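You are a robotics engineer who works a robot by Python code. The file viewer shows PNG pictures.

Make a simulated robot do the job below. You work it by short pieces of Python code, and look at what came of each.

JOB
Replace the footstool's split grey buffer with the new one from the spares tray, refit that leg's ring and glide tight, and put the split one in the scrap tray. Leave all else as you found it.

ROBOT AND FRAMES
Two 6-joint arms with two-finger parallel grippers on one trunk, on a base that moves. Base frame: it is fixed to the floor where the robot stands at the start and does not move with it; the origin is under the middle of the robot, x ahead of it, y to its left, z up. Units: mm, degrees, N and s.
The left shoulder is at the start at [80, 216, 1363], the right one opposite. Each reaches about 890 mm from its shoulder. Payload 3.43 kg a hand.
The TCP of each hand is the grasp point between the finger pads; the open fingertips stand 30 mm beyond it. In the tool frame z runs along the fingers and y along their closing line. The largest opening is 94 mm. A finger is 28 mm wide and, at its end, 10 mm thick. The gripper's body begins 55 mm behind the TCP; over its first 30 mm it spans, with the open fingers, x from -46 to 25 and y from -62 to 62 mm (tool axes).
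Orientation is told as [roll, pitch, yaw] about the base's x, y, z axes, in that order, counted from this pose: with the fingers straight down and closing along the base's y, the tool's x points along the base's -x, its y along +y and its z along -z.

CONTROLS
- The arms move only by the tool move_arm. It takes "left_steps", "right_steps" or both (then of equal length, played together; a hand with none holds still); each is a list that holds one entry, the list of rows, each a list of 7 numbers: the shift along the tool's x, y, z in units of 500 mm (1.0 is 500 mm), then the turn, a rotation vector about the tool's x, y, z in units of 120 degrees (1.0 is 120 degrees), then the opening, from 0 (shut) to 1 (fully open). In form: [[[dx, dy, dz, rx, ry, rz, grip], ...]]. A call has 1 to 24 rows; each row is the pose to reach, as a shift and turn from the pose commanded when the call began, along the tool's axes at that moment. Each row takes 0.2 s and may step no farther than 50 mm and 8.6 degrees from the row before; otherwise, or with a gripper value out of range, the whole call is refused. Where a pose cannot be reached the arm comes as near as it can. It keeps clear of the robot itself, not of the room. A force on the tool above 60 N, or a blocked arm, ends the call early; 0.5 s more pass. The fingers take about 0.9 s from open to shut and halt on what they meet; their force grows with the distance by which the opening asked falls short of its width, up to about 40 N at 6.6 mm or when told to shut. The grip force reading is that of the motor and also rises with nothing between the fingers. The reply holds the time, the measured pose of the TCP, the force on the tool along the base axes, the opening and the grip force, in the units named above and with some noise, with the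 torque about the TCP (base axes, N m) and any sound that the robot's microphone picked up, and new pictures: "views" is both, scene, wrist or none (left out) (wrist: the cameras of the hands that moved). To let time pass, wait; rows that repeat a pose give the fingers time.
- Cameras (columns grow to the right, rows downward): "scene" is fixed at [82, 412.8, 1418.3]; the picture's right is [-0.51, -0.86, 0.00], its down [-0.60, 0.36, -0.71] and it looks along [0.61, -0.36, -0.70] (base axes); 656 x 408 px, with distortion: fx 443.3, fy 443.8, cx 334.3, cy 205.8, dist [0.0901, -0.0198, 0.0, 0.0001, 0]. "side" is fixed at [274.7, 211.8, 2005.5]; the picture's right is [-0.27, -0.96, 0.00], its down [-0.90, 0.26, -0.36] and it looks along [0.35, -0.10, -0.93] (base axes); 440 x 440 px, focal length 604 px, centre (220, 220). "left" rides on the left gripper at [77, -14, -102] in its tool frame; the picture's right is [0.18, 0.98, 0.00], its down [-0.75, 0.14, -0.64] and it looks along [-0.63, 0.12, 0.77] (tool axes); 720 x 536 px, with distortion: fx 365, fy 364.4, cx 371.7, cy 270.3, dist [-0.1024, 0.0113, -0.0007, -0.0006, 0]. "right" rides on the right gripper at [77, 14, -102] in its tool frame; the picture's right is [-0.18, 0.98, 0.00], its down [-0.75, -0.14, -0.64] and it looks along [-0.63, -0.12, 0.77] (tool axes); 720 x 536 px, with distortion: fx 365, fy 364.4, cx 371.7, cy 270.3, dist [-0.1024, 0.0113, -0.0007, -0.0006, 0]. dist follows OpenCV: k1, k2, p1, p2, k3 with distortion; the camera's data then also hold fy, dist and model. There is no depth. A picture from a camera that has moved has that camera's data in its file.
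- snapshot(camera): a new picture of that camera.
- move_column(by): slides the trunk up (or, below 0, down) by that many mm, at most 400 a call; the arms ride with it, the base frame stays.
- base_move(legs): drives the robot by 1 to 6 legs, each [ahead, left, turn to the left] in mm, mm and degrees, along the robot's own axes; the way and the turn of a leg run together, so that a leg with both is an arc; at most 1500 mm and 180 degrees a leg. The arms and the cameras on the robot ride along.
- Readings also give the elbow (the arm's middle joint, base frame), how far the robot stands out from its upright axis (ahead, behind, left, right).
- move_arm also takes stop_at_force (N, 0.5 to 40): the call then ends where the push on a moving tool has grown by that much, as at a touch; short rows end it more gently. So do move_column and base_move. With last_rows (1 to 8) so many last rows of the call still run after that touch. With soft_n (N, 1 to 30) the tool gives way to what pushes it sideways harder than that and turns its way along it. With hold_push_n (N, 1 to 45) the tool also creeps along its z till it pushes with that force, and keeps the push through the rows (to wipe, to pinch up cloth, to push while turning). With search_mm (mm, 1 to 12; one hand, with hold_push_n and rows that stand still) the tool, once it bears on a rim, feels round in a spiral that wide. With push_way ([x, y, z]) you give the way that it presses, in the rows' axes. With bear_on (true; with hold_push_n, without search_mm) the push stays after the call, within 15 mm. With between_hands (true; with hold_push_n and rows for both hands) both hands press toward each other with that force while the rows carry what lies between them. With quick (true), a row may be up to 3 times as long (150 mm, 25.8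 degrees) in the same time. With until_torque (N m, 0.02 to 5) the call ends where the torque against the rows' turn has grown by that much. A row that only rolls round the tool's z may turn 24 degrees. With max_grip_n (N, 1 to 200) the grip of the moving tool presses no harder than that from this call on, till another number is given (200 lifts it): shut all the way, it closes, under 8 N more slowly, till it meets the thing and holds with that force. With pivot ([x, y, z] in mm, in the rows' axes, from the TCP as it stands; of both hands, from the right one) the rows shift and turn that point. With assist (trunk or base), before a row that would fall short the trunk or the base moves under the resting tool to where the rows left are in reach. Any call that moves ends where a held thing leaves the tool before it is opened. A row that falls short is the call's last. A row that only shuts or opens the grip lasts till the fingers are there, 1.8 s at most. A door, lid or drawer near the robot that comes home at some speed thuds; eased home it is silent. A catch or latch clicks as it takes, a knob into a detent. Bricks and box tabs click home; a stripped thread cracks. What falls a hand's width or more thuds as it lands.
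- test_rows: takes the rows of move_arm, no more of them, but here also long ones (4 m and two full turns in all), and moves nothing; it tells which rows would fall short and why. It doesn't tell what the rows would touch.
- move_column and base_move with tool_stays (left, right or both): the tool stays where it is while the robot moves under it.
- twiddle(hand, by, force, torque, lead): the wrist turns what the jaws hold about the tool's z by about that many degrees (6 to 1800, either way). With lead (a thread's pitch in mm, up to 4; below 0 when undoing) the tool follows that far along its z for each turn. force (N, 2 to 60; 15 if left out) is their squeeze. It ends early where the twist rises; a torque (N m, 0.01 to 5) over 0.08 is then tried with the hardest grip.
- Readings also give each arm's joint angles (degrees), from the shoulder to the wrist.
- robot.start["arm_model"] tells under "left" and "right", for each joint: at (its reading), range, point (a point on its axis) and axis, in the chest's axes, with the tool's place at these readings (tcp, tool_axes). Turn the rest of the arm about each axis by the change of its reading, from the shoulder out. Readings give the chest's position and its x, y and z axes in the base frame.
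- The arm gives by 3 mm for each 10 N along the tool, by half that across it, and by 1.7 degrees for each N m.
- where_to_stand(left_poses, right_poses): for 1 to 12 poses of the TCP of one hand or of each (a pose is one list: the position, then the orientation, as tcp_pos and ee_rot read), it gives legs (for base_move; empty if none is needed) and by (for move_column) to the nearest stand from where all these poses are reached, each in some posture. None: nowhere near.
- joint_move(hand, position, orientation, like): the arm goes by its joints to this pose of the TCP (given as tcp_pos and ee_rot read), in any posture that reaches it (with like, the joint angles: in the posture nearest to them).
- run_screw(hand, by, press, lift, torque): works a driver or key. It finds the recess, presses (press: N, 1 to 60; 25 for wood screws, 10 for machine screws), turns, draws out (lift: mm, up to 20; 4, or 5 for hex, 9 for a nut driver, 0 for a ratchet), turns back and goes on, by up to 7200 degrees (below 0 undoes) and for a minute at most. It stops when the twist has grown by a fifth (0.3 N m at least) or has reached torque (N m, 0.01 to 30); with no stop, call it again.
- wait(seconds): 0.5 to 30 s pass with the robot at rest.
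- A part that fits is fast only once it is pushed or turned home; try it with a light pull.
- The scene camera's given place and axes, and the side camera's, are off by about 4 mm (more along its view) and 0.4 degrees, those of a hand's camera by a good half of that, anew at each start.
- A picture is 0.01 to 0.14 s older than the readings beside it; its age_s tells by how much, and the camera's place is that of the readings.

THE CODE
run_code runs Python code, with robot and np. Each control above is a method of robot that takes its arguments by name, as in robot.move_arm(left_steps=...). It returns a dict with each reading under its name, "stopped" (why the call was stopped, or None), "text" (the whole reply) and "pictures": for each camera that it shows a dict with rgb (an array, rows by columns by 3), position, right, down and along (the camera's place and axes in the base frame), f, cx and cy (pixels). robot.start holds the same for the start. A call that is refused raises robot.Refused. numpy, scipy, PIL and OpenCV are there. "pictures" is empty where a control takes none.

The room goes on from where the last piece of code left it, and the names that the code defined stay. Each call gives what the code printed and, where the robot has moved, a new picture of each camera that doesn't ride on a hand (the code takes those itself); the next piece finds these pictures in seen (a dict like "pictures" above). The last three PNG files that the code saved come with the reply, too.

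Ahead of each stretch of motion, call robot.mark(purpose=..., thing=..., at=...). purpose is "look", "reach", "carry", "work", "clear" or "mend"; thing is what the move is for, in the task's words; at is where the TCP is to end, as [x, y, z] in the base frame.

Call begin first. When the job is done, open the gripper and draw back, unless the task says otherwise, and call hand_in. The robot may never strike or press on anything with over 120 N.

Request:
begin()

```text
The code runs in /workdir/runs/start0.
clock: 0.0
left_tcp_pos: [371.5, 381.0, 873.9]
left_ee_rot: [0.1, 0.0, 0.1]
left_ft_force: [-0.3, -0.1, 0.2]
left_torque: [-0.01, 0.04, 0.0]
left_width: 94.1
left_gripper_force: 0.0
left_joint angles: [29.3, -1.9, 0.0, 113.1, -0.1, -111.2, -29.3]
left_elbow: [102.6, 226.4, 998.7]
right_tcp_pos: [527.4, -71.7, 925.6]
right_ee_rot: [-0.1, 0.1, 0.0]
right_ft_force: [1.0, 0.7, 0.2]
right_torque: [-0.03, 0.01, 0.03]
right_width: 94.1
right_gripper_force: 0.3
right_joint angles: [-17.8, 20.8, 0.0, 93.0, 0.0, -113.8, 17.8]
right_elbow: [235.4, -164.5, 1035.9]
trunk travel left (down, up): [-694.0, 146.0]
robot x, y, heading: [3.8, -0.2, 0.1]
stands out: [576.0, 332.0, 442.0, 304.0]
chest position: [1.2, 0.8, 1361.9]
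chest axes: [[1.0, 0.0, -0.0002], [0.0, 1.0, -0.0001], [0.0002, 0.0001, 1.0]]
at 0 s; pictures: scene, side
```

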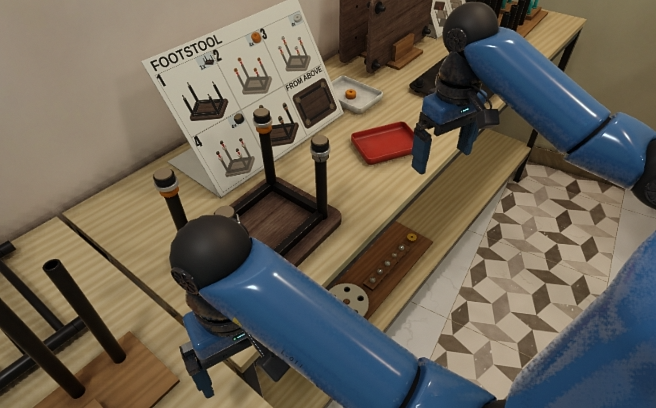

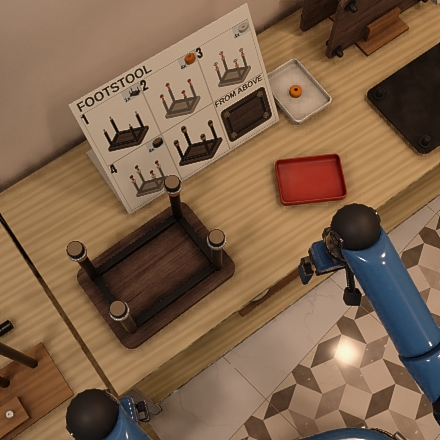

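```python
from PIL import Image
import cv2, json
print(robot.start.keys())
print(robot.start['arm_model'])
def sv(p,name,box=None,k=2):
    im=Image.fromarray(p['rgb'].astype(np.uint8))
    if box: im=im.crop(box)
    im=im.resize((int(im.width*k),int(im.height*k)),Image.LANCZOS); im.save(name)
P0={}
for c in ['scene','side','left','right']:
    r=robot.snapshot(camera=c); P0[c]=r['pictures'][c]
    print(c,{k:v for k,v in P0[c].items() if k!='rgb'})
sv(P0['scene'],'a.png',(130,0,450,280),4)
sv(P0['side'],'b.png',(50,0,370,360),3.5)
Image.fromarray(np.vstack([P0['left']['rgb'],P0['right']['rgb']])).save('c.png')
```

```text
dict_keys(['stopped', 'text', 'clock', 'left_tcp_pos', 'left_ee_rot', 'left_ft_force', 'left_torque', 'left_width', 'left_gripper_force', 'left_joint angles', 'left_elbow', 'right_tcp_pos', 'right_ee_rot', 'right_ft_force', 'right_torque', 'right_width', 'right_gripper_force', 'right_joint angles', 'right_elbow', 'trunk travel left (down, up)', 'robot x, y, heading', 'stands out', 'chest position', 'chest axes', 'pictures', 'arm_model'])
{'left': {'at': [29.33, -1.88, 0.0, 113.12, -0.06, -111.2, -29.35], 'range': [[-107.0, 107.0], [-66.0, 124.0], [0.0, 0.0], [2.0, 147.0], [-164.0, 164.0], [-115.0, 115.0], [-172.0, 172.0]], 'point': [[79.7, 215.5, 102.1], [79.7, 215.6, 0.2], [76.6, 213.8, -108.4], [101.7, 227.9, -363.2], [195.9, 280.8, -360.9], [371.4, 379.4, -282.6], [371.4, 379.5, -352.6]], 'axis': [[-0.0002, -0.0001, 1.0], [0.4898, -0.8718, 0.0], [0.0, 0.0, 0.0], [0.4898, -0.8718, 0.0], [-0.8125, -0.4565, -0.3625], [0.4901, -0.8717, -0.0009], [-0.0005, -0.0012, 1.0]], 'slides': [False, False, False, False, False, False, False], 'tcp': [371.5, 379.7, -487.6], 'tool_axes': [[-1.0, 0.0001, -0.0005], [0.0, 1.0, 0.0012], [0.0005, 0.0012, -1.0]]}, 'right':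 {'at': [-17.77, 20.78, 0.0, 93.03, 0.0, -113.81, 17.77], 'range': [[-107.0, 107.0], [-66.0, 124.0], [0.0, 0.0], [2.0, 147.0], [-164.0, 164.0], [-115.0, 115.0], [-172.0, 172.0]], 'point': [[79.7, -215.7, 102.1], [79.7, -215.7, 0.2], [116.5, -203.9, -101.4], [235.2, -165.9, -325.5], [338.0, -132.9, -318.3], [526.1, -72.6, -231.1], [526.1, -72.6, -301.1]], 'axis': [[0.0002, 0.0001, -1.0], [0.3052, -0.9523, 0.0], [0.0, 0.0, 0.0], [0.3052, -0.9523, 0.0], [0.8712, 0.2792, 0.4039], [0.3052, -0.9523, 0.0001], [0.0002, 0.0, -1.0]], 'slides': [False, False, False, False, False, False, False], 'tcp': [526.1, -72.6, -436.1], 'tool_axes': [[-1.0, 0.0, -0.0002], [0.0, 1.0, 0.0], [0.0002, 0.0, -1.0]]}}
scene {'position': array([  82. ,  412.8, 1418.3]), 'right': array([-0.5085, -0.8611,  0.    ]), 'down': array([-0.6038,  0.3566, -0.7129]), 'along': array([ 0.6138, -0.3625, -0.7013]), 'f': 443.3, 'cx': 334.3, 'cy': 205.8, 'fy': 443.8, 'dist': array([ 0.0901, -0.0198,  0.    ,  0.0001,  0.    ]), 'model': 'radial', 'age_s': 0.133}
side {'position': array([ 274.7,  211.8, 2005.5]), 'right': array([-0.2737, -0.9618,  0.    ]), 'down': array([-0.8978,  0.2555, -0.3588]), 'along': array([ 0.3451, -0.0982, -0.9334]), 'f': 604.4, 'cx': 220.0, 'cy': 220.0, 'age_s': 0.112}
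left {'position': array([295.3, 364.8, 976.8]), 'right': array([-1.844e-01,  9.828e-01,  5.000e-04]), 'down': array([0.7539, 0.1411, 0.6417]), 'along': array([ 0.6306,  0.1187, -0.7669]), 'f': 365.0, 'cx': 371.7, 'cy': 270.3, 'fy': 364.4, 'dist': array([-0.1024,  0.0113, -0.0007, -0.0006,  0.    ]), 'model': 'radial', 'age_s': 0.119}
right {'position': array([ 449.5,  -58.7, 1027.3]), 'right': array([ 1.850e-01,  9.827e-01, -6.000e-04]), 'down': array([ 0.7541, -0.1416,  0.6414]), 'along': array([ 0.6302, -0.1192, -0.7672]), 'f': 365.0, 'cx': 371.7, 'cy': 270.3, 'fy': 364.4, 'dist': array([-0.1024,  0.0113, -0.0007, -0.0006,  0.    ]), 'model': 'radial', 'age_s': 0.138}
at 0 s; pictures: a.png, b.png, c.png
```

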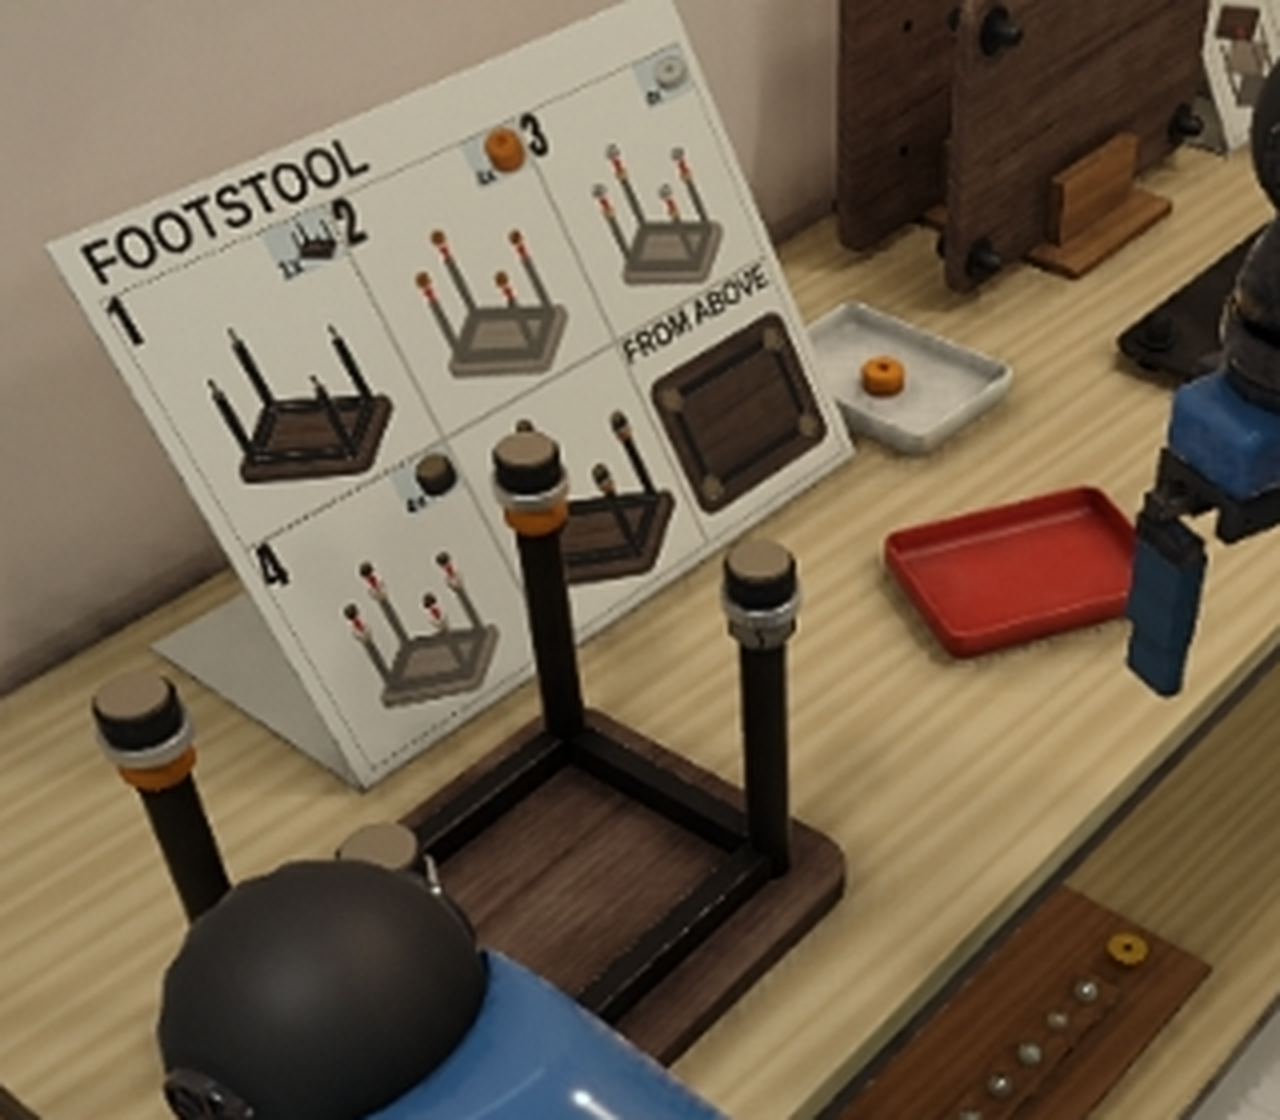

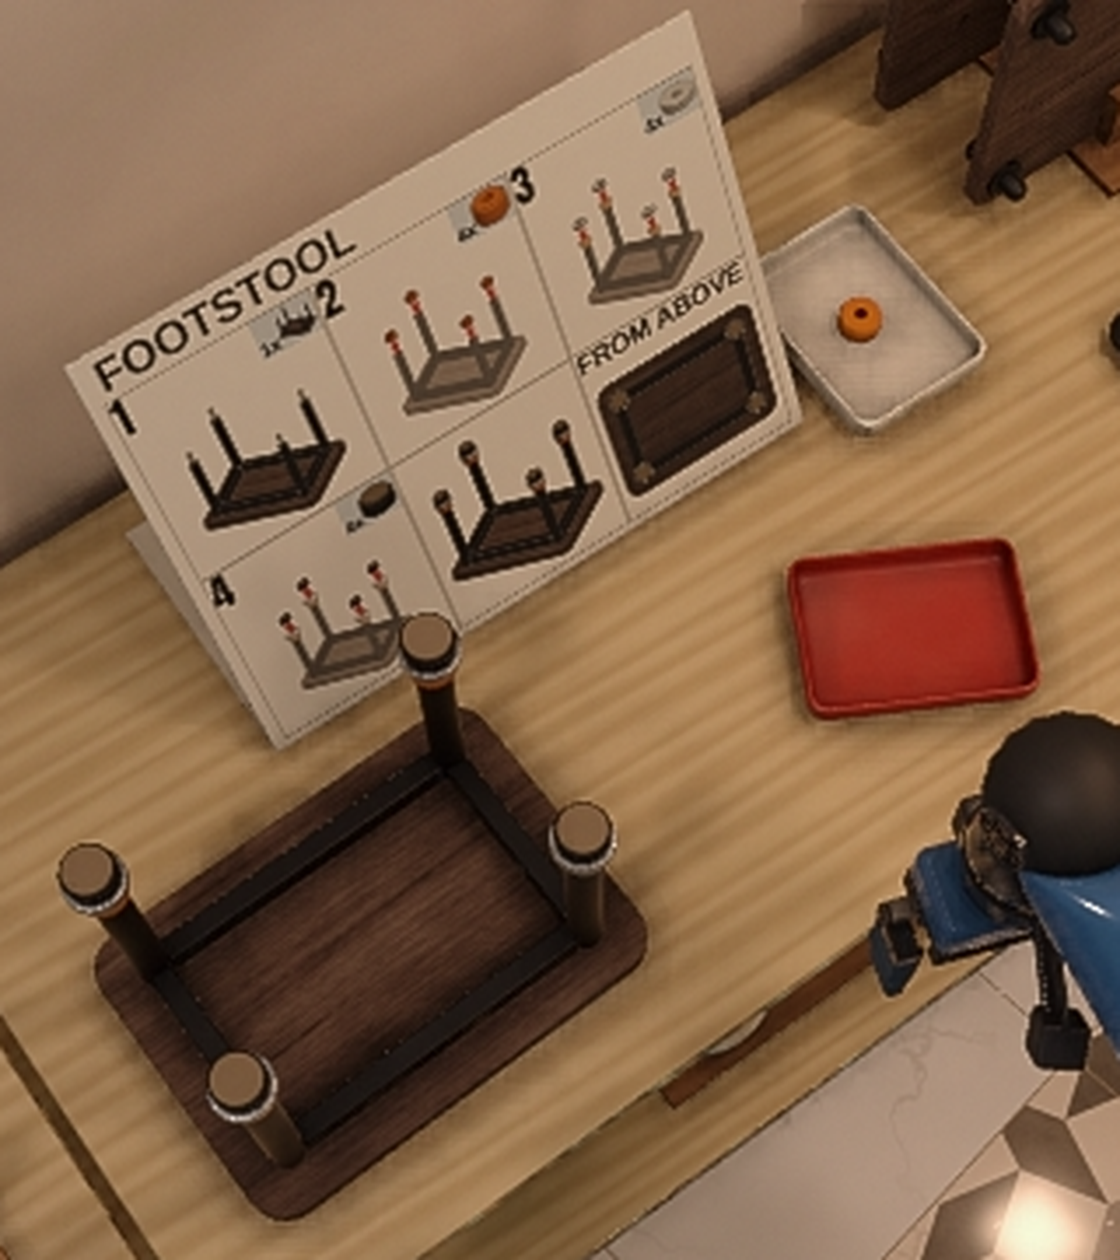

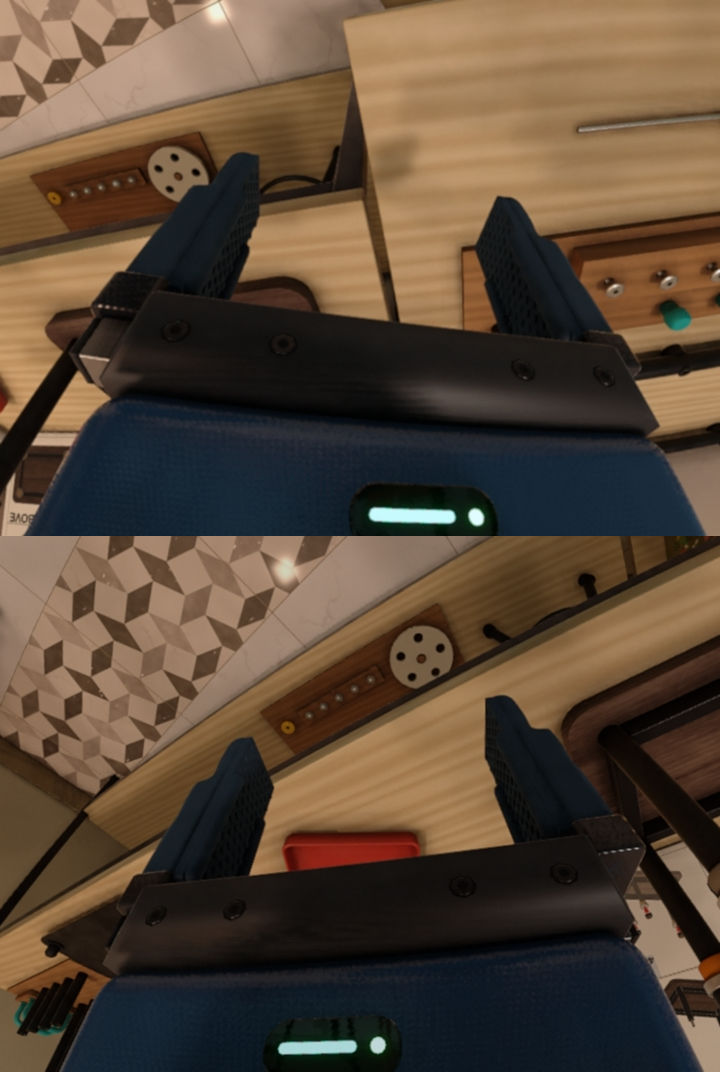

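```python
from scipy.spatial.transform import Rotation as Rot
def Kd(p):
    K=np.array([[p['f'],0,p['cx']],[0,p.get('fy',p['f']),p['cy']],[0,0,1.]]); d=np.array(p.get('dist',np.zeros(5)),float); return K,d
def Rc(p): return np.array([p['right'],p['down'],p['along']],float)
def ray(p,u,v):
    K,d=Kd(p); x=cv2.undistortPointsIter(np.array([[[u,v]]],float),K,d,None,None,(3,100,1e-9))[0,0]
    w=Rc(p).T@np.array([x[0],x[1],1]); return np.array(p['position'],float),w/np.linalg.norm(w)
def proj(p,X):
    K,d=Kd(p); X=np.atleast_2d(np.array(X,float)); c=(X-p['position'])@Rc(p).T
    return cv2.projectPoints(c,np.zeros(3),np.zeros(3),K,d)[0][:,0]
def tri(*obs):
    A=np.zeros((3,3));b=np.zeros(3);R=[]
    for p,u,v in obs:
        o,w=ray(p,u,v);M=np.eye(3)-np.outer(w,w);A+=M;b+=M@o;R.append((o,M))
    X=np.linalg.solve(A,b); return X.round(1),[round(float(np.linalg.norm(M@(X-o))),1) for o,M in R]
def onz(p,u,v,z):
    o,w=ray(p,u,v); return (o+w*(z-o[2])/w[2]).round(1)
S,D=P0['scene'],P0['side']
def a(u,v): return (S,130+u/4-.5,v/4-.5)
def b(u,v): return (D,50+u/3.5-.5,v/3.5-.5)
for n,x,y in [('target',(760,556),(582,829)),('far right',(525,449),(428,638)),('far left',(133,697),(89,871)),('near left',(378,845),(240,1078)),('spare',(883,364),(860,313)),('red c1',(887,538),(792,562)),('red c2',(1095,489),(1010,541)),('red c3',(955,644),(815,712)),('white1',(855,304),(853,207)),('white2',(1010,371),(984,349)),('white3',(921,440),(865,428)),('card',(365,788),(279,748)),('card2',(855,455),(800,420)),('cardtop',(47,245),(66,367))]:
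    print(n,tri(a(*x),b(*y)))
sv(S,'a.png',(240,95,350,235),8)
sv(D,'b.png',(160,165,250,290),9)
sv(S,'c.png',(140,20,350,200),6)
```

```text
target (array([629.6, 118.8, 968.3]), [0.0, 0.0])
far right (array([758.8, 169.5, 965.7]), [0.7, 0.7])
far left (array([680. , 371.1, 961.1]), [0.3, 0.3])
near left (array([551.1, 319.1, 964. ]), [0.6, 0.6])
spare (array([ 992.5, -175.7,  791.5]), [0.4, 0.4])
red c1 (array([830.9, -77.2, 783.8]), [0.2, 0.2])
red c2 (array([ 806.8, -216.5,  784.7]), [0.4, 0.4])
red c3 (array([729.5, -60.1, 778.7]), [0.1, 0.1])
white1 (array([1072.7, -199.6,  792. ]), [1.9, 1.9])
white2 (array([ 944.9, -247.4,  788.6]), [0.3, 0.3])
white3 (array([ 911.6, -153.8,  783.6]), [0.3, 0.3])
card (array([804.5, 269.4, 762.4]), [0.5, 0.5])
card2 (array([ 935.9, -118.1,  770.7]), [0.6, 0.6])
cardtop (array([ 942.5,  319.7, 1019.6]), [0.5, 0.5])
at 0 s; pictures: a.png, b.png, c.png
```

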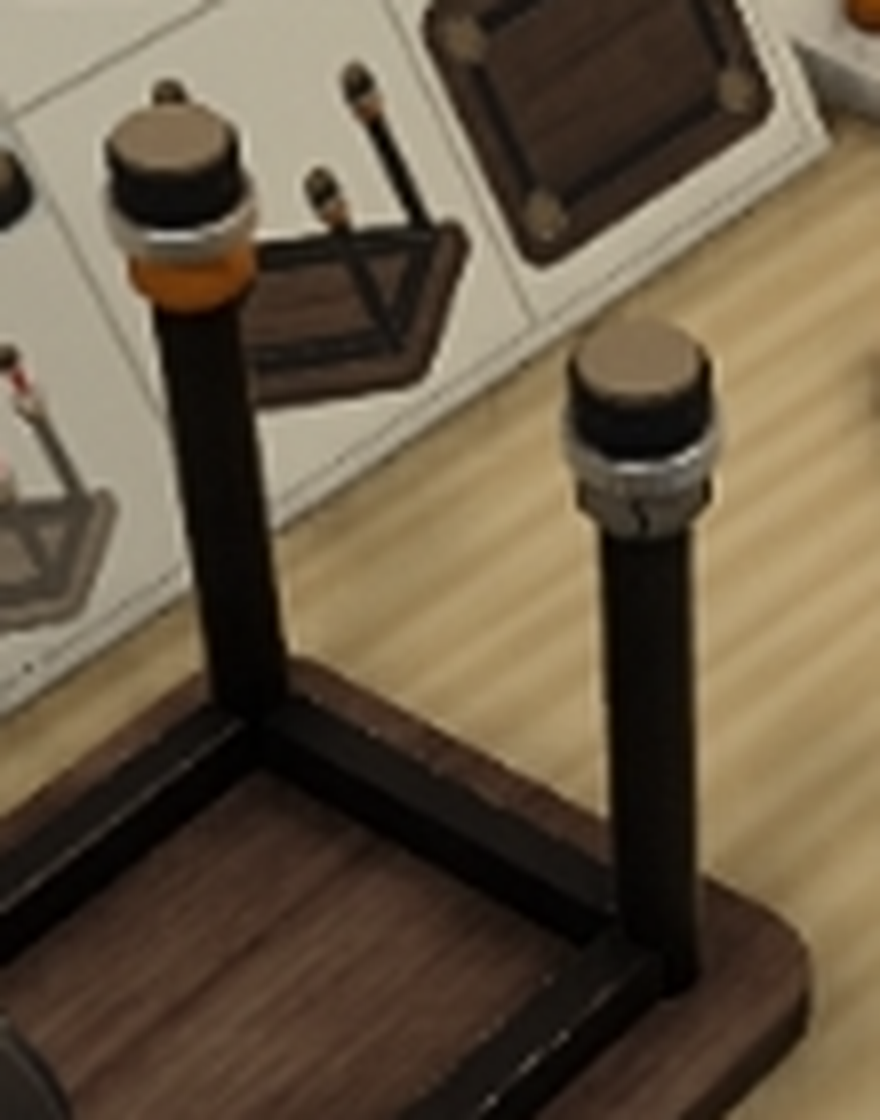

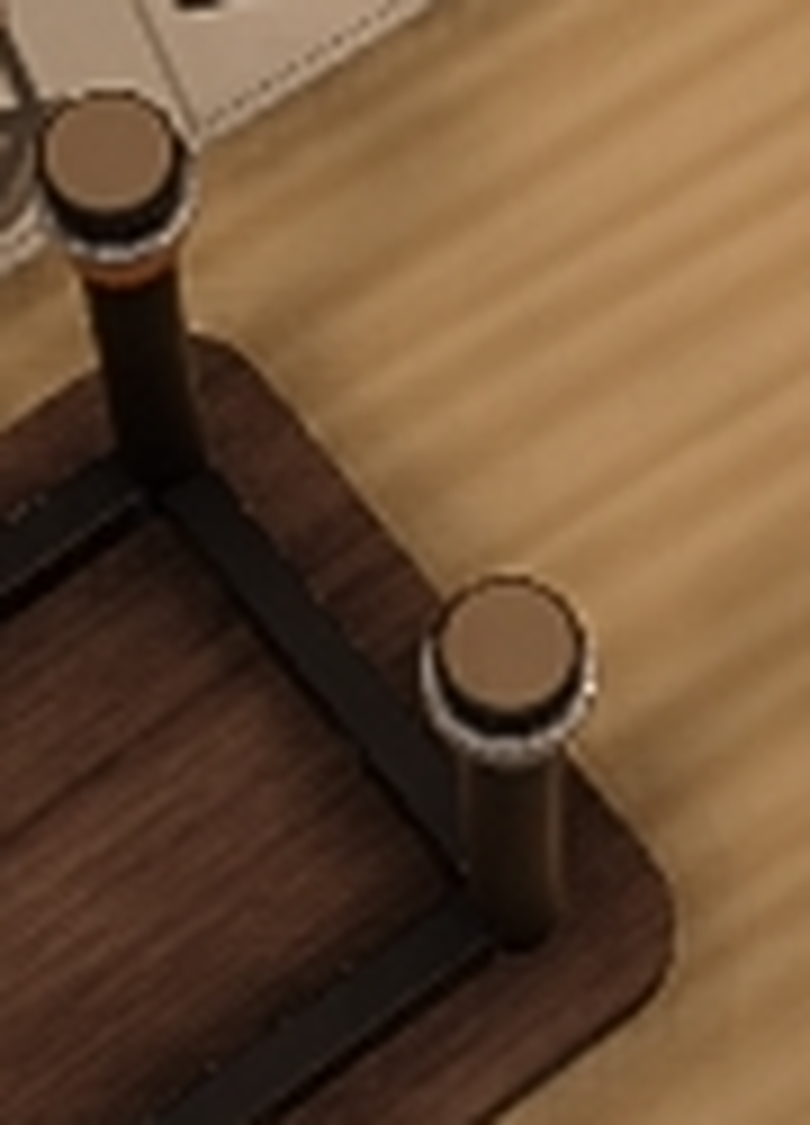

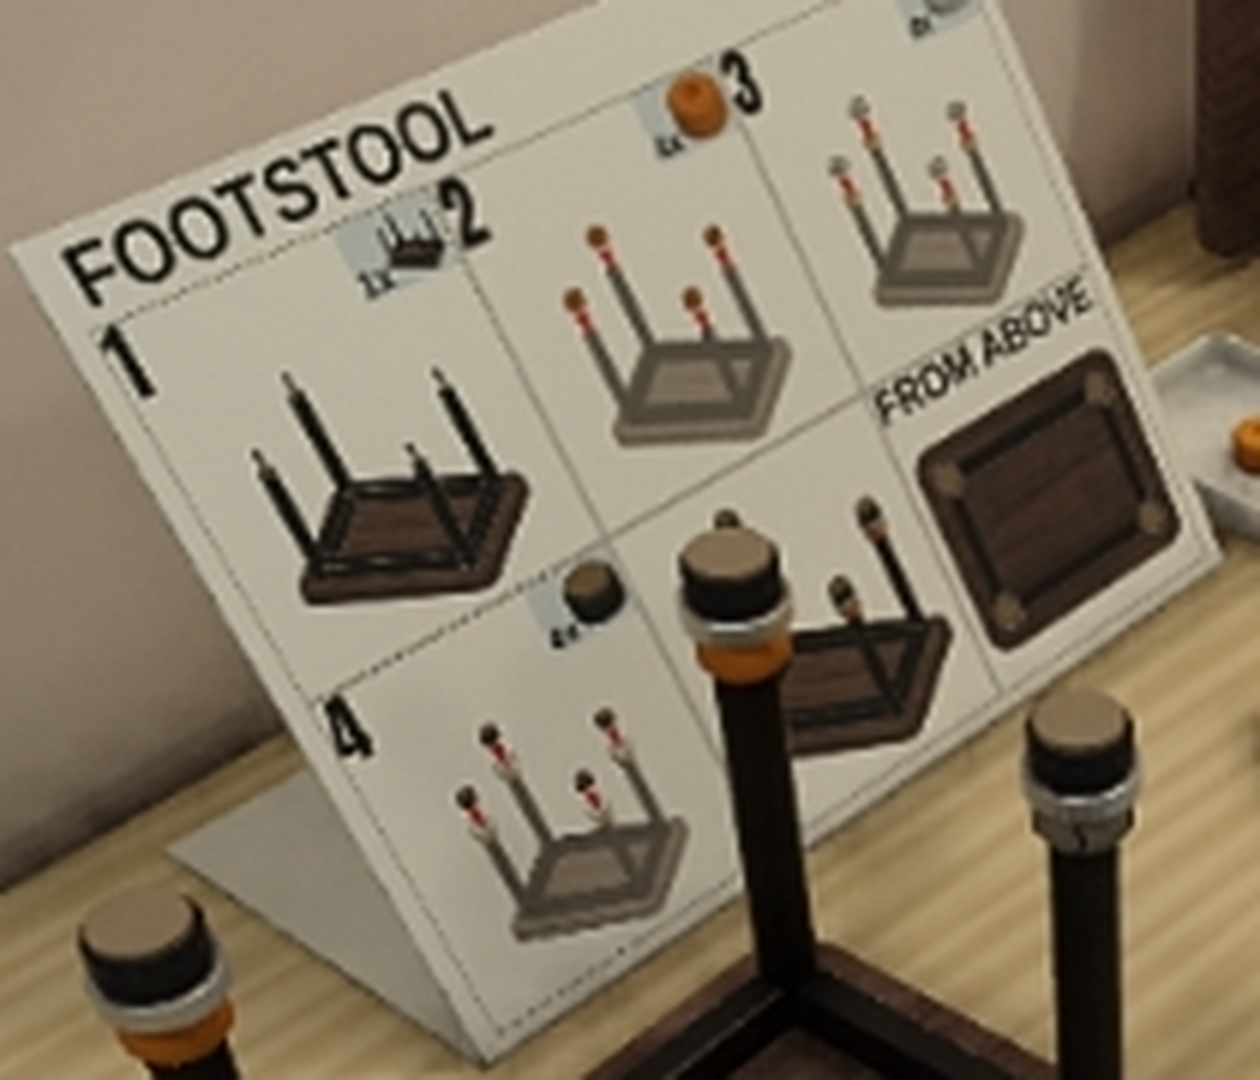

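```python
for n,o in [('edge',b(420,1255)),('edge',b(865,945)),('edgeS',a(790,1118)),('edgeS',a(1278,650)),('gap',b(0,1020)),('gap',b(150,1255)),('stool c',b(285,1218)),('stool c',b(645,935)),('stool c',b(97,970)),('stool c',b(470,705))]:
    print(n,onz(*o,765))
L=P0['left'];Rr=P0['right']
for n,o in [('Lbench corner',(L,344,19)),('Lbench',(L,450,2)),('Lbench side',(L,385,270)),('main corner',(L,362,200)),('main edge',(L,5,262)),('R edge',(Rr,275,790-536)),('R edge',(Rr,715,570-536))]:
    print(n,onz(*o,765))
for yaw in (0,20):
    print(robot.where_to_stand(left_poses=[[630,119,985,0,0,0],[630,119,1040,0,0,0]],right_poses=[[630,119,960,0,0,30],[630,119,1030,0,0,30],[992,-176,795,0,0,yaw],[992,-176,880,0,0,yaw],[768,-138,800,0,0,yaw]]))
print(robot.start['text'])
sv(D,'a.png',None,2.5); sv(S,'b.png',None,2)
```

```text
edge [473.7 261.3 765. ]
edge [579.9 -44.9 765. ]
edgeS [499.2 181.6 765. ]
edgeS [ 643.1 -227.4  765. ]
gap [677.7 470.1 765. ]
gap [516.4 411.3 765. ]
stool c [515.7 331.6 765. ]
stool c [622.6  82.2 765. ]
stool c [692.4 408.  765. ]
stool c [799.1 146.4 765. ]
Lbench corner [312.2 354.2 765. ]
Lbench [294.7 403.7 765. ]
Lbench side [467.3 407.4 765. ]
main corner [411.7 380.3 765. ]
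main edge [517.1  95.9 765. ]
R edge [ 629.7 -182.3  765. ]
R edge [504.2 165.8 765. ]
{'stopped': None, 'text': 'legs: None\nby: None', 'legs': None, 'by': None, 'pictures': {}}
{'stopped': None, 'text': 'legs: None\nby: None', 'legs': None, 'by': None, 'pictures': {}}
clock: 0.0
left_tcp_pos: [371.5, 381.0, 873.9]
left_ee_rot: [0.1, 0.0, 0.1]
left_ft_force: [-0.3, -0.1, 0.2]
left_torque: [-0.01, 0.04, 0.0]
left_width: 94.1
left_gripper_force: 0.0
left_joint angles: [29.3, -1.9, 0.0, 113.1, -0.1, -111.2, -29.3]
left_elbow: [102.6, 226.4, 998.7]
right_tcp_pos: [527.4, -71.7, 925.6]
right_ee_rot: [-0.1, 0.1, 0.0]
right_ft_force: [1.0, 0.7, 0.2]
right_torque: [-0.03, 0.01, 0.03]
right_width: 94.1
right_gripper_force: 0.3
right_joint angles: [-17.8, 20.8, 0.0, 93.0, 0.0, -113.8, 17.8]
right_elbow: [235.4, -164.5, 1035.9]
trunk travel left (down, up): [-694.0, 146.0]
robot x, y, heading: [3.8, -0.2, 0.1]
stands out: [576.0, 332.0, 442.0, 304.0]
chest position: [1.2, 0.8, 1361.9]
chest axes: [[1.0, 0.0, -0.0002], [0.0, 1.0, -0.0001], [0.0002, 0.0001, 1.0]]
at 0 s; pictures: scene, side, a.png, b.png
```

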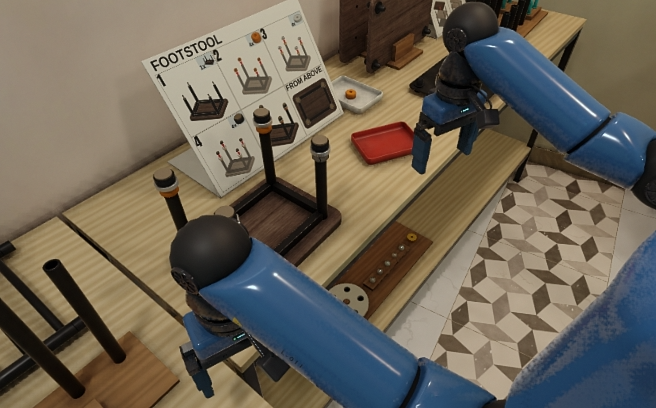

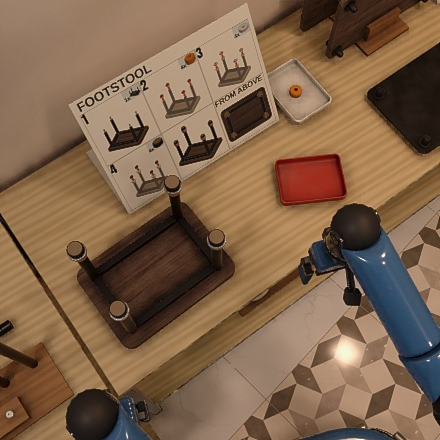

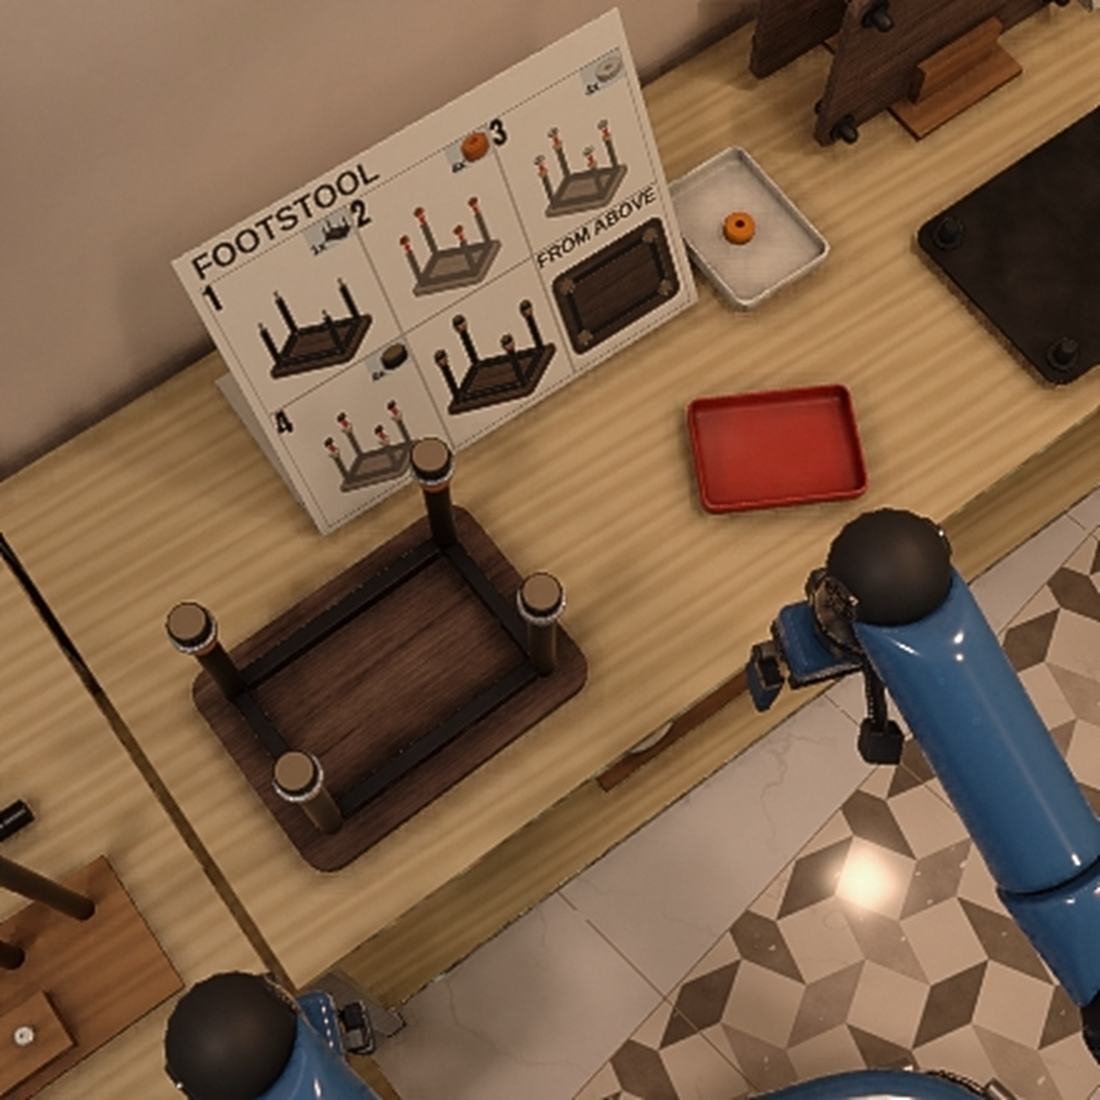

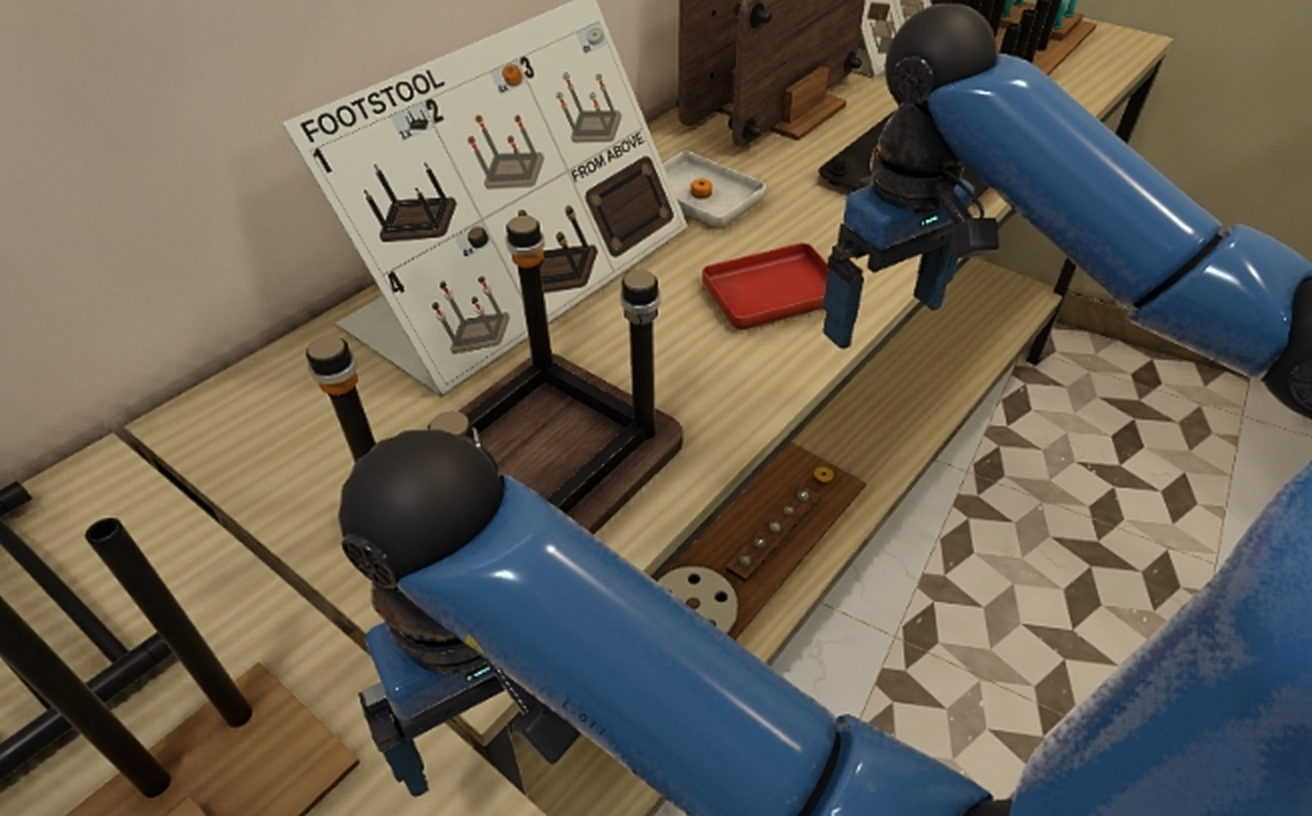

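```python
for o in [(300,437),(330,431),(360,428),(390,432),(410,438)]:
    print(o,onz(D,*o,0),onz(D,*o,200),onz(D,*o,400),onz(D,*o,1450))
print(robot.where_to_stand(right_poses=[[992,-176,795,0,0,19]])['text'])
print(robot.where_to_stand(right_poses=[[992,-176,795,0,0,19],[768,-138,800,0,0,19]])['text'])
print(robot.where_to_stand(right_poses=[[992,-176,795,0,-25,19],[630,119,1000,0,-25,50]])['text'])
print(robot.where_to_stand(right_poses=[[992,-176,795,0,0,19],[630,119,1000,0,0,50]])['text'])
print(robot.where_to_stand(right_poses=[[1150,-176,795,0,0,19]])['text'])
sv(D,'a.png',(220,330,440,440),5)
```

```text
(300, 437) [249.3 -40.8   0. ] [251.8 -15.6 200. ] [254.3   9.6 400. ] [ 267.7  141.8 1450. ]
(330, 431) [ 240.3 -136.9    0. ] [ 243.8 -102.1  200. ] [247.2 -67.3 400. ] [ 265.2  115.2 1450. ]
(360, 428) [ 223.  -230.4    0. ] [ 228.1 -186.3  200. ] [ 233.3 -142.2  400. ] [ 260.4   89.3 1450. ]
(390, 432) [ 186.1 -316.6    0. ] [ 194.9 -263.9  200. ] [ 203.8 -211.2  400. ] [ 250.2   65.4 1450. ]
(410, 438) [ 152.5 -370.1    0. ] [ 164.7 -312.1  200. ] [ 176.9 -254.1  400. ] [ 240.8   50.6 1450. ]
legs: [[300.0, -225.0, 0.0], [0.0, 0.0, 60.0]]
by: -100.0
legs: [[300.0, -225.0, 0.0], [0.0, 0.0, 30.0]]
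by: -100.0
legs: [[300.0, -225.0, 0.0], [0.0, 0.0, 60.0]]
by: 0.0
legs: [[375.0, -525.0, 0.0], [0.0, 0.0, 90.0]]
by: 0.0
legs: [[300.0, -225.0, 0.0], [0.0, 0.0, 60.0]]
by: -300.0
at 0 s; pictures: scene, side, a.png
```

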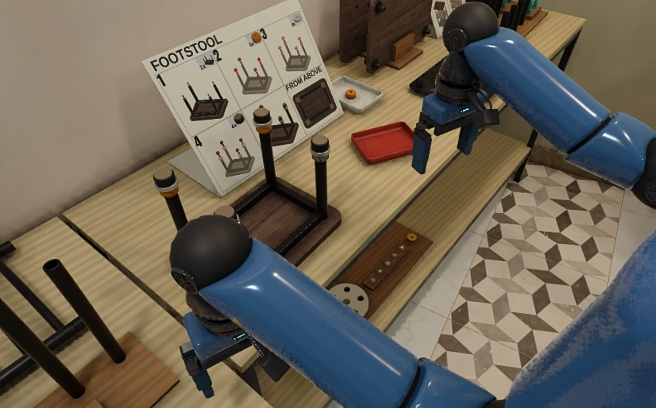

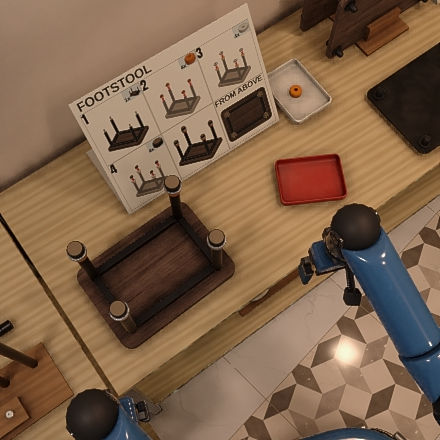

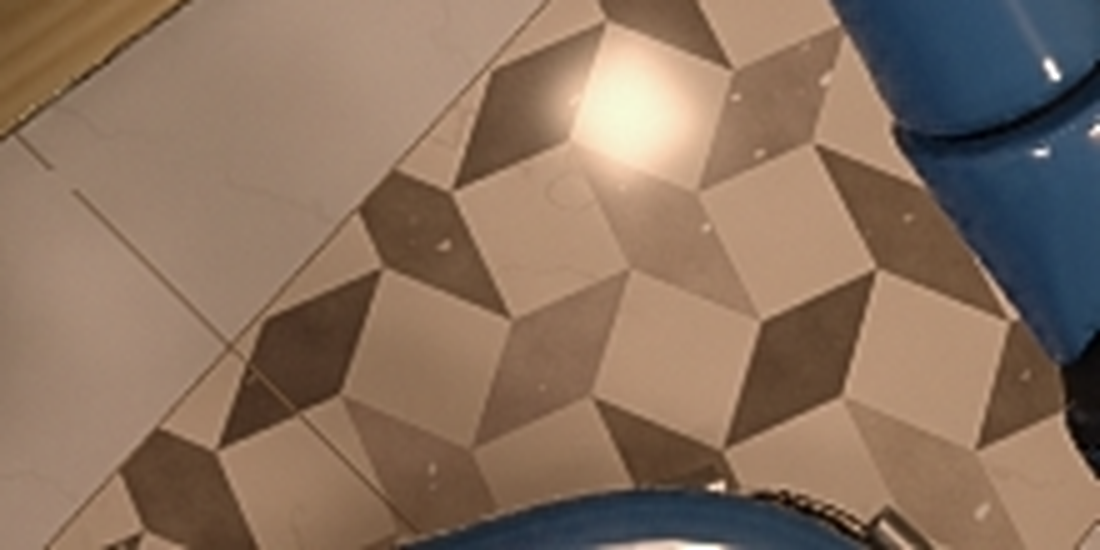

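```python
from scipy.optimize import least_squares
AM=robot.start['arm_model']
def FK(h,q,full=False):
    m=AM[h];R=np.eye(3);t=np.zeros(3);pts=[]
    for i in range(7):
        p=np.array(m['point'][i]);ax=np.array(m['axis'][i]);pts.append(R@p+t)
        if np.linalg.norm(ax)<.5: continue
        Ri=Rot.from_rotvec(ax/np.linalg.norm(ax)*np.radians(q[i]-m['at'][i])).as_matrix()
        t=R@(p-Ri@p)+t;R=R@Ri
    o=(R@np.array(m['tcp'])+t,R@np.array(m['tool_axes']).T)
    return (*o,pts) if full else o
R0=np.diag([-1.,1,-1])
def RR(rpy): return Rot.from_euler('xyz',rpy,degrees=True).as_matrix()@R0
def IK(h,pos,rpy,stand,H=1362,q0=None):
    Rb=Rot.from_euler('z',stand[2],degrees=True).as_matrix()
    p=Rb.T@(np.array(pos,float)-[stand[0],stand[1],H]);Rt=Rb.T@RR(rpy)
    rg=np.array(AM[h]['range']);lo=rg[:,0]-1e-3;hi=rg[:,1]+1e-3
    def f(q):
        x,R=FK(h,q);return np.r_[x-p,Rot.from_matrix(R@Rt.T).as_rotvec()*300]
    s=least_squares(f,np.array(q0 if q0 is not None else AM[h]['at']),bounds=(lo,hi))
    return s.x.round(0),round(float(np.linalg.norm(s.fun)),1)
for o in [(656,225),(600,310),(540,395),(656,170),(520,165),(620,185),(440,350)]:
    print(o,onz(S,*o,0))
for st in [(319,-440,61),(300,-420,58),(290,-400,56)]:
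  print(st,'u',st[0]*.9455+st[1]*.3256)
  for h,p,y in [('left',(630,119,980),st[2]-20),('left',(630,119,1025),st[2]-20),('right',(630,119,950),st[2]+20),('right',(630,119,1015),st[2]+20),('right',(992,-176,795),25),('right',(992,-176,860),25),('right',(768,-138,800),40),('right',(700,0,795),70)]:
    print('  ',h,p,*IK(h,p,[0,0,y],st))
print(robot.where_to_stand(right_poses=[[992,-176,795,0,0,25],[630,119,950,0,0,80],[630,119,1015,0,0,80]],left_poses=[[630,119,980,0,0,40],[630,119,1020,0,0,40]])['text'])
```

```text
(656, 225) [  535.4 -1428.1     0. ]
(600, 310) [ 379.6 -870.7   -0. ]
(540, 395) [ 274.6 -445.2    0. ]
(656, 170) [  753.3 -1763.3     0. ]
(520, 165) [ 1103.7 -1257.7     0. ]
(620, 185) [  768.5 -1529.8     0. ]
(440, 350) [ 540.7 -274.7    0. ]
(319, -440, 61) u 158.3505
   left (630, 119, 980) [ -21.   46.    0.   60.   -0. -106.    1.] 0.0
   left (630, 119, 1025) [ -21.   48.    0.   65.    0. -112.    1.] 0.0
   right (630, 119, 950) [ -21.   45.    0.   56.    0. -101.    1.] 0.0
   right (630, 119, 1015) [ -21.   47.    0.   64.    0. -111.    1.] 0.0
   right (992, -176, 795) [ 27.  33.   0.  50.  -0. -83.   9.] 0.0
   right (992, -176, 860) [ 27.  31.   0.  65.  -0. -96.   9.] 0.0
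   right (768, -138, 800) [  4.   7.   0.  89.  -0. -96.  17.] 0.0
   right (700, 0, 795) [-11.  24.   0.  64.   0. -88.   2.] 0.0
(300, -420, 58) u 146.89799999999997
   left (630, 119, 980) [ -21.   44.    0.   64.   -0. -107.    1.] 0.0
   left (630, 119, 1025) [ -21.   46.    0.   68.    0. -114.    1.] 0.0
   right (630, 119, 950) [ -22.   44.    0.   58.    0. -102.    2.] 0.0
   right (630, 119, 1015) [ -22.   46.    0.   66.    0. -112.    2.] 0.0
   right (992, -176, 795) [ 26.  36.   0.  44.  -0. -80.   7.] 0.0
   right (992, -176, 860) [ 26.  33.   0.  60.  -0. -94.   7.] 0.0
   right (768, -138, 800) [  4.   8.   0.  88.  -0. -96.  14.] 0.0
   right (700, 0, 795) [-11.  24.   0.  64.   0. -88.  -1.] 0.0
(290, -400, 56) u 143.95499999999998
   left (630, 119, 980) [ -21.   41.    0.   68.   -0. -109.    1.] 0.0
   left (630, 119, 1025) [ -21.   44.    0.   71.    0. -115.    1.] 3.3
   right (630, 119, 950) [ -23.   42.    0.   62.    0. -104.    3.] 0.0
   right (630, 119, 1015) [ -23.   44.    0.   69.    0. -113.    3.] 0.0
   right (992, -176, 795) [ 26.  37.   0.  42.  -0. -79.   5.] 0.0
   right (992, -176, 860) [ 26.  34.   0.  59.  -0. -93.   5.] 0.0
   right (768, -138, 800) [  5.   8.   0.  88.  -0. -96.  11.] 0.0
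   right (700, 0, 795) [-12.  23.   0.  66.   0. -89.  -2.] 0.0
legs: None
by: None
at 0 s; pictures: scene, side
```

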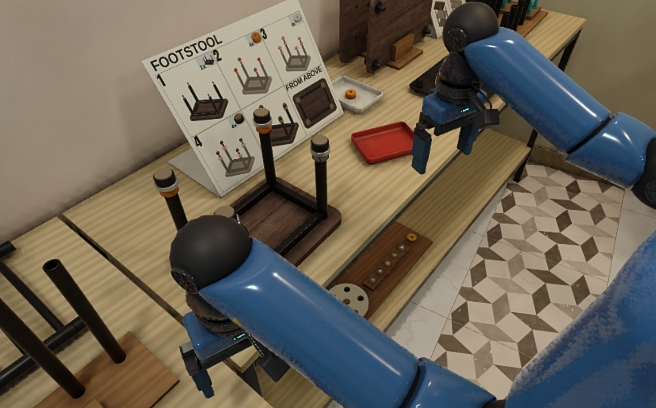

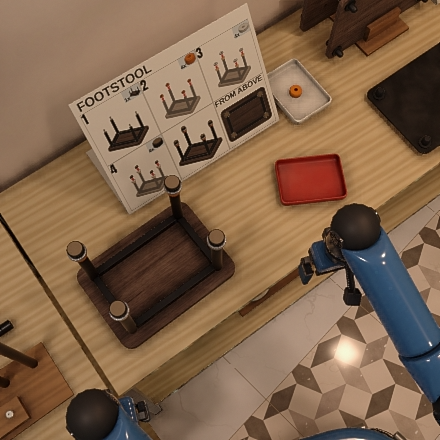

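```python
LAST=robot.start
def show(r,keys=None):
    global LAST; LAST={**LAST,**r}
    print(r['text']); return r
th=np.radians(61);d=np.array([315,-440.])
c,s=np.cos(th/2),np.sin(th/2)
leg=np.array([[c,s],[-s,c]])@d/(s/(th/2))
print(leg)
robot.mark(purpose='reach',thing='glide on the leg with the split grey buffer',at=[630,119,983])
r=show(robot.base_move(legs=[[float(leg[0]),float(leg[1]),61]]))
```

```text
[  50.44522378 -565.3145718 ]
clock: 3.8
left_tcp_pos: [170.8, 65.5, 874.1]
left_ee_rot: [0.1, 0.0, 60.0]
left_ft_force: [-0.7, -0.4, -0.1]
left_torque: [0.0, 0.03, 0.0]
left_width: 94.1
left_gripper_force: 0.0
left_joint angles: [29.3, -1.9, 0.0, 113.1, -0.1, -111.2, -29.4]
left_elbow: [166.4, -246.0, 1001.4]
right_tcp_pos: [640.8, -26.3, 926.1]
right_ee_rot: [0.0, 0.0, 60.1]
right_ft_force: [-0.8, -0.4, -0.5]
right_torque: [0.01, 0.02, 0.0]
right_width: 94.1
right_gripper_force: 0.1
right_joint angles: [-17.8, 20.8, 0.0, 93.0, 0.0, -113.8, 17.8]
right_elbow: [575.9, -324.7, 1036.5]
trunk travel left (down, up): [-694.0, 146.0]
robot x, y, heading: [312.4, -449.2, 60.1]
stands out: [576.0, 350.0, 441.0, 374.0]
chest position: [316.4, -447.0, 1362.6]
chest axes: [[0.4983, 0.867, -0.0003], [-0.867, 0.4983, 0.0005], [0.0006, 0.0, 1.0]]
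cut short: leg 1
at 4 s; pictures: scene, side
```

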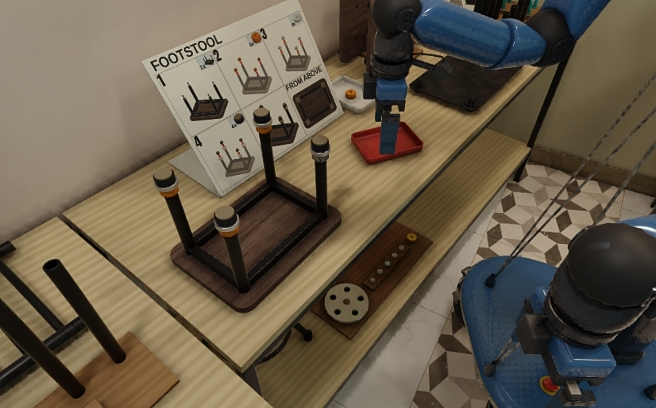

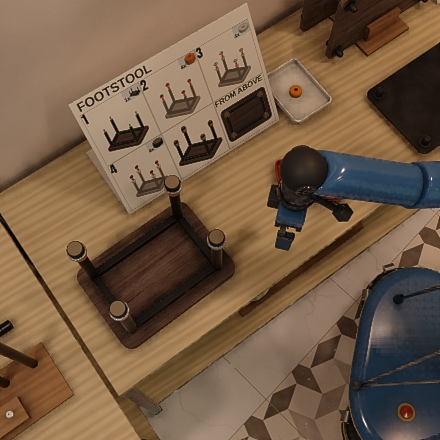

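```python
print(r['stopped'])
from scipy.spatial.transform import Slerp
from scipy.interpolate import CubicSpline, PchipInterpolator
def pose(h): return np.array(LAST[h+'_tcp_pos'],float),RR(LAST[h+'_ee_rot'])
def stand(): 
    ca=LAST['chest axes'][0];cp=LAST['chest position']; return (cp[0],cp[1],np.degrees(np.arctan2(ca[1],ca[0]))),cp[2]
def ik(h,p,yaw,pitch=0):
    st,H=stand(); return IK(h,p,[0,pitch,yaw],st,H)
def path(h,pts,yaw,g0,g1=None,n=None,vmax=40,wmax=7.5,hold=0,rot_end=1.0,gspan=(0,1)):
    """smooth path through pts (world) to upright pose with yaw; returns rows"""
    p0,Rs=pose(h);P=np.array([p0]+[np.array(p,float) for p in pts])
    Re=RR([0,0,yaw]) if np.isscalar(yaw) else RR(yaw)
    s=np.r_[0,np.cumsum(np.maximum(np.linalg.norm(np.diff(P,axis=0),axis=1),1e-3))]
    f=PchipInterpolator(s,P); ss=np.linspace(0,s[-1],400); Q=f(ss)
    L=np.r_[0,np.cumsum(np.linalg.norm(np.diff(Q,axis=0),axis=1))]
    rv=Rot.from_matrix(Rs.T@Re).as_rotvec(degrees=True)
    if g1 is None: g1=g0
    def ease(n):
        w=np.minimum(1,np.minimum((np.arange(n)+1)/2.0,(n-np.arange(n))/3.0)); return np.cumsum(w)/w.sum()
    if n is None:
        n=1
        while True:
            e=ease(n);m=np.diff(np.r_[0,e]).max()
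            if m*L[-1]<=vmax and m*np.linalg.norm(rv)/rot_end<=wmax: break
            n+=1
    rows=[]
    for e in ease(n):
        p=f(np.interp(e*L[-1],L,ss)); k=min(1,e/rot_end)
        gg=np.clip((e-gspan[0])/(gspan[1]-gspan[0]),0,1)
        rows.append([*(Rs.T@(p-p0)/500),*(rv*k/120),float(g0+(g1-g0)*gg)])
    rows+= [rows[-1]]*hold
    return [[float(x) for x in r] for r in rows]
for h,p,y in [('left',(630,119,980),41),('left',(630,119,1025),41),('right',(630,119,950),81),('right',(630,119,1015),81),('right',(992,-176,795),90),('right',(690,-90,1000),70),('left',(595,88,1000),41),('left',(400,60,930),50),('left',(520,50,975),45)]:
    print(h,p,*ik(h,p,y))
Lrows=path('left',[(380,30,915),(520,40,970),(592,86,1000)],41,1)
Rrows=path('right',[(690,-90,995)],72,1,0.7,n=len(Lrows))
print(len(Lrows))
print(robot.test_rows(left_steps=[Lrows],right_steps=[Rrows])['text'])
```

```text
None
left (630, 119, 980) [ -20.   46.    0.   59.   -0. -105.    1.] 0.0
left (630, 119, 1025) [ -20.   48.    0.   63.   -0. -112.    1.] 0.0
right (630, 119, 950) [-22.  47.   0.  51.   0. -99.   1.] 0.0
right (630, 119, 1015) [ -22.   49.    0.   60.    0. -109.    1.] 0.0
right (992, -176, 795) [ 26.  35.   0.  46.  -0. -81. -55.] 0.0
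right (690, -90, 1000) [ -10.   14.    0.  109.    0. -115.   -0.] 61.0
left (595, 88, 1000) [ -20.   38.    0.   77.   -0. -115.    1.] 2.3
left (400, 60, 930) [  -5.   10.    0.  107.   -0. -115.   -5.] 15.8
left (520, 50, 975) [ -18.   23.    0.   95.   -0. -115.    3.] 26.7
13
left hand would fall short: row 5, 6, 7, 8, 9, 10, 11, 12, 13 (row 5: joint 5 at its end (1 is at the shoulder); short by 30.0 mm and 1.0 degrees; the last pose is in reach with the trunk moved by 50.0 mm; with assist the robot looks for a place from which the rows are in reach)
right hand would fall short: row 3, 4, 5, 6, 7, 8, 9, 10, 11, 12, 13 (row 3: joint 5 at its end (1 is at the shoulder); short by 11.0 mm and 1.0 degrees; the last pose is in reach with the trunk moved by 100.0 mm; with assist the robot looks for a place from which the rows are in reach)
at 4 s; pictures: scene, side
```

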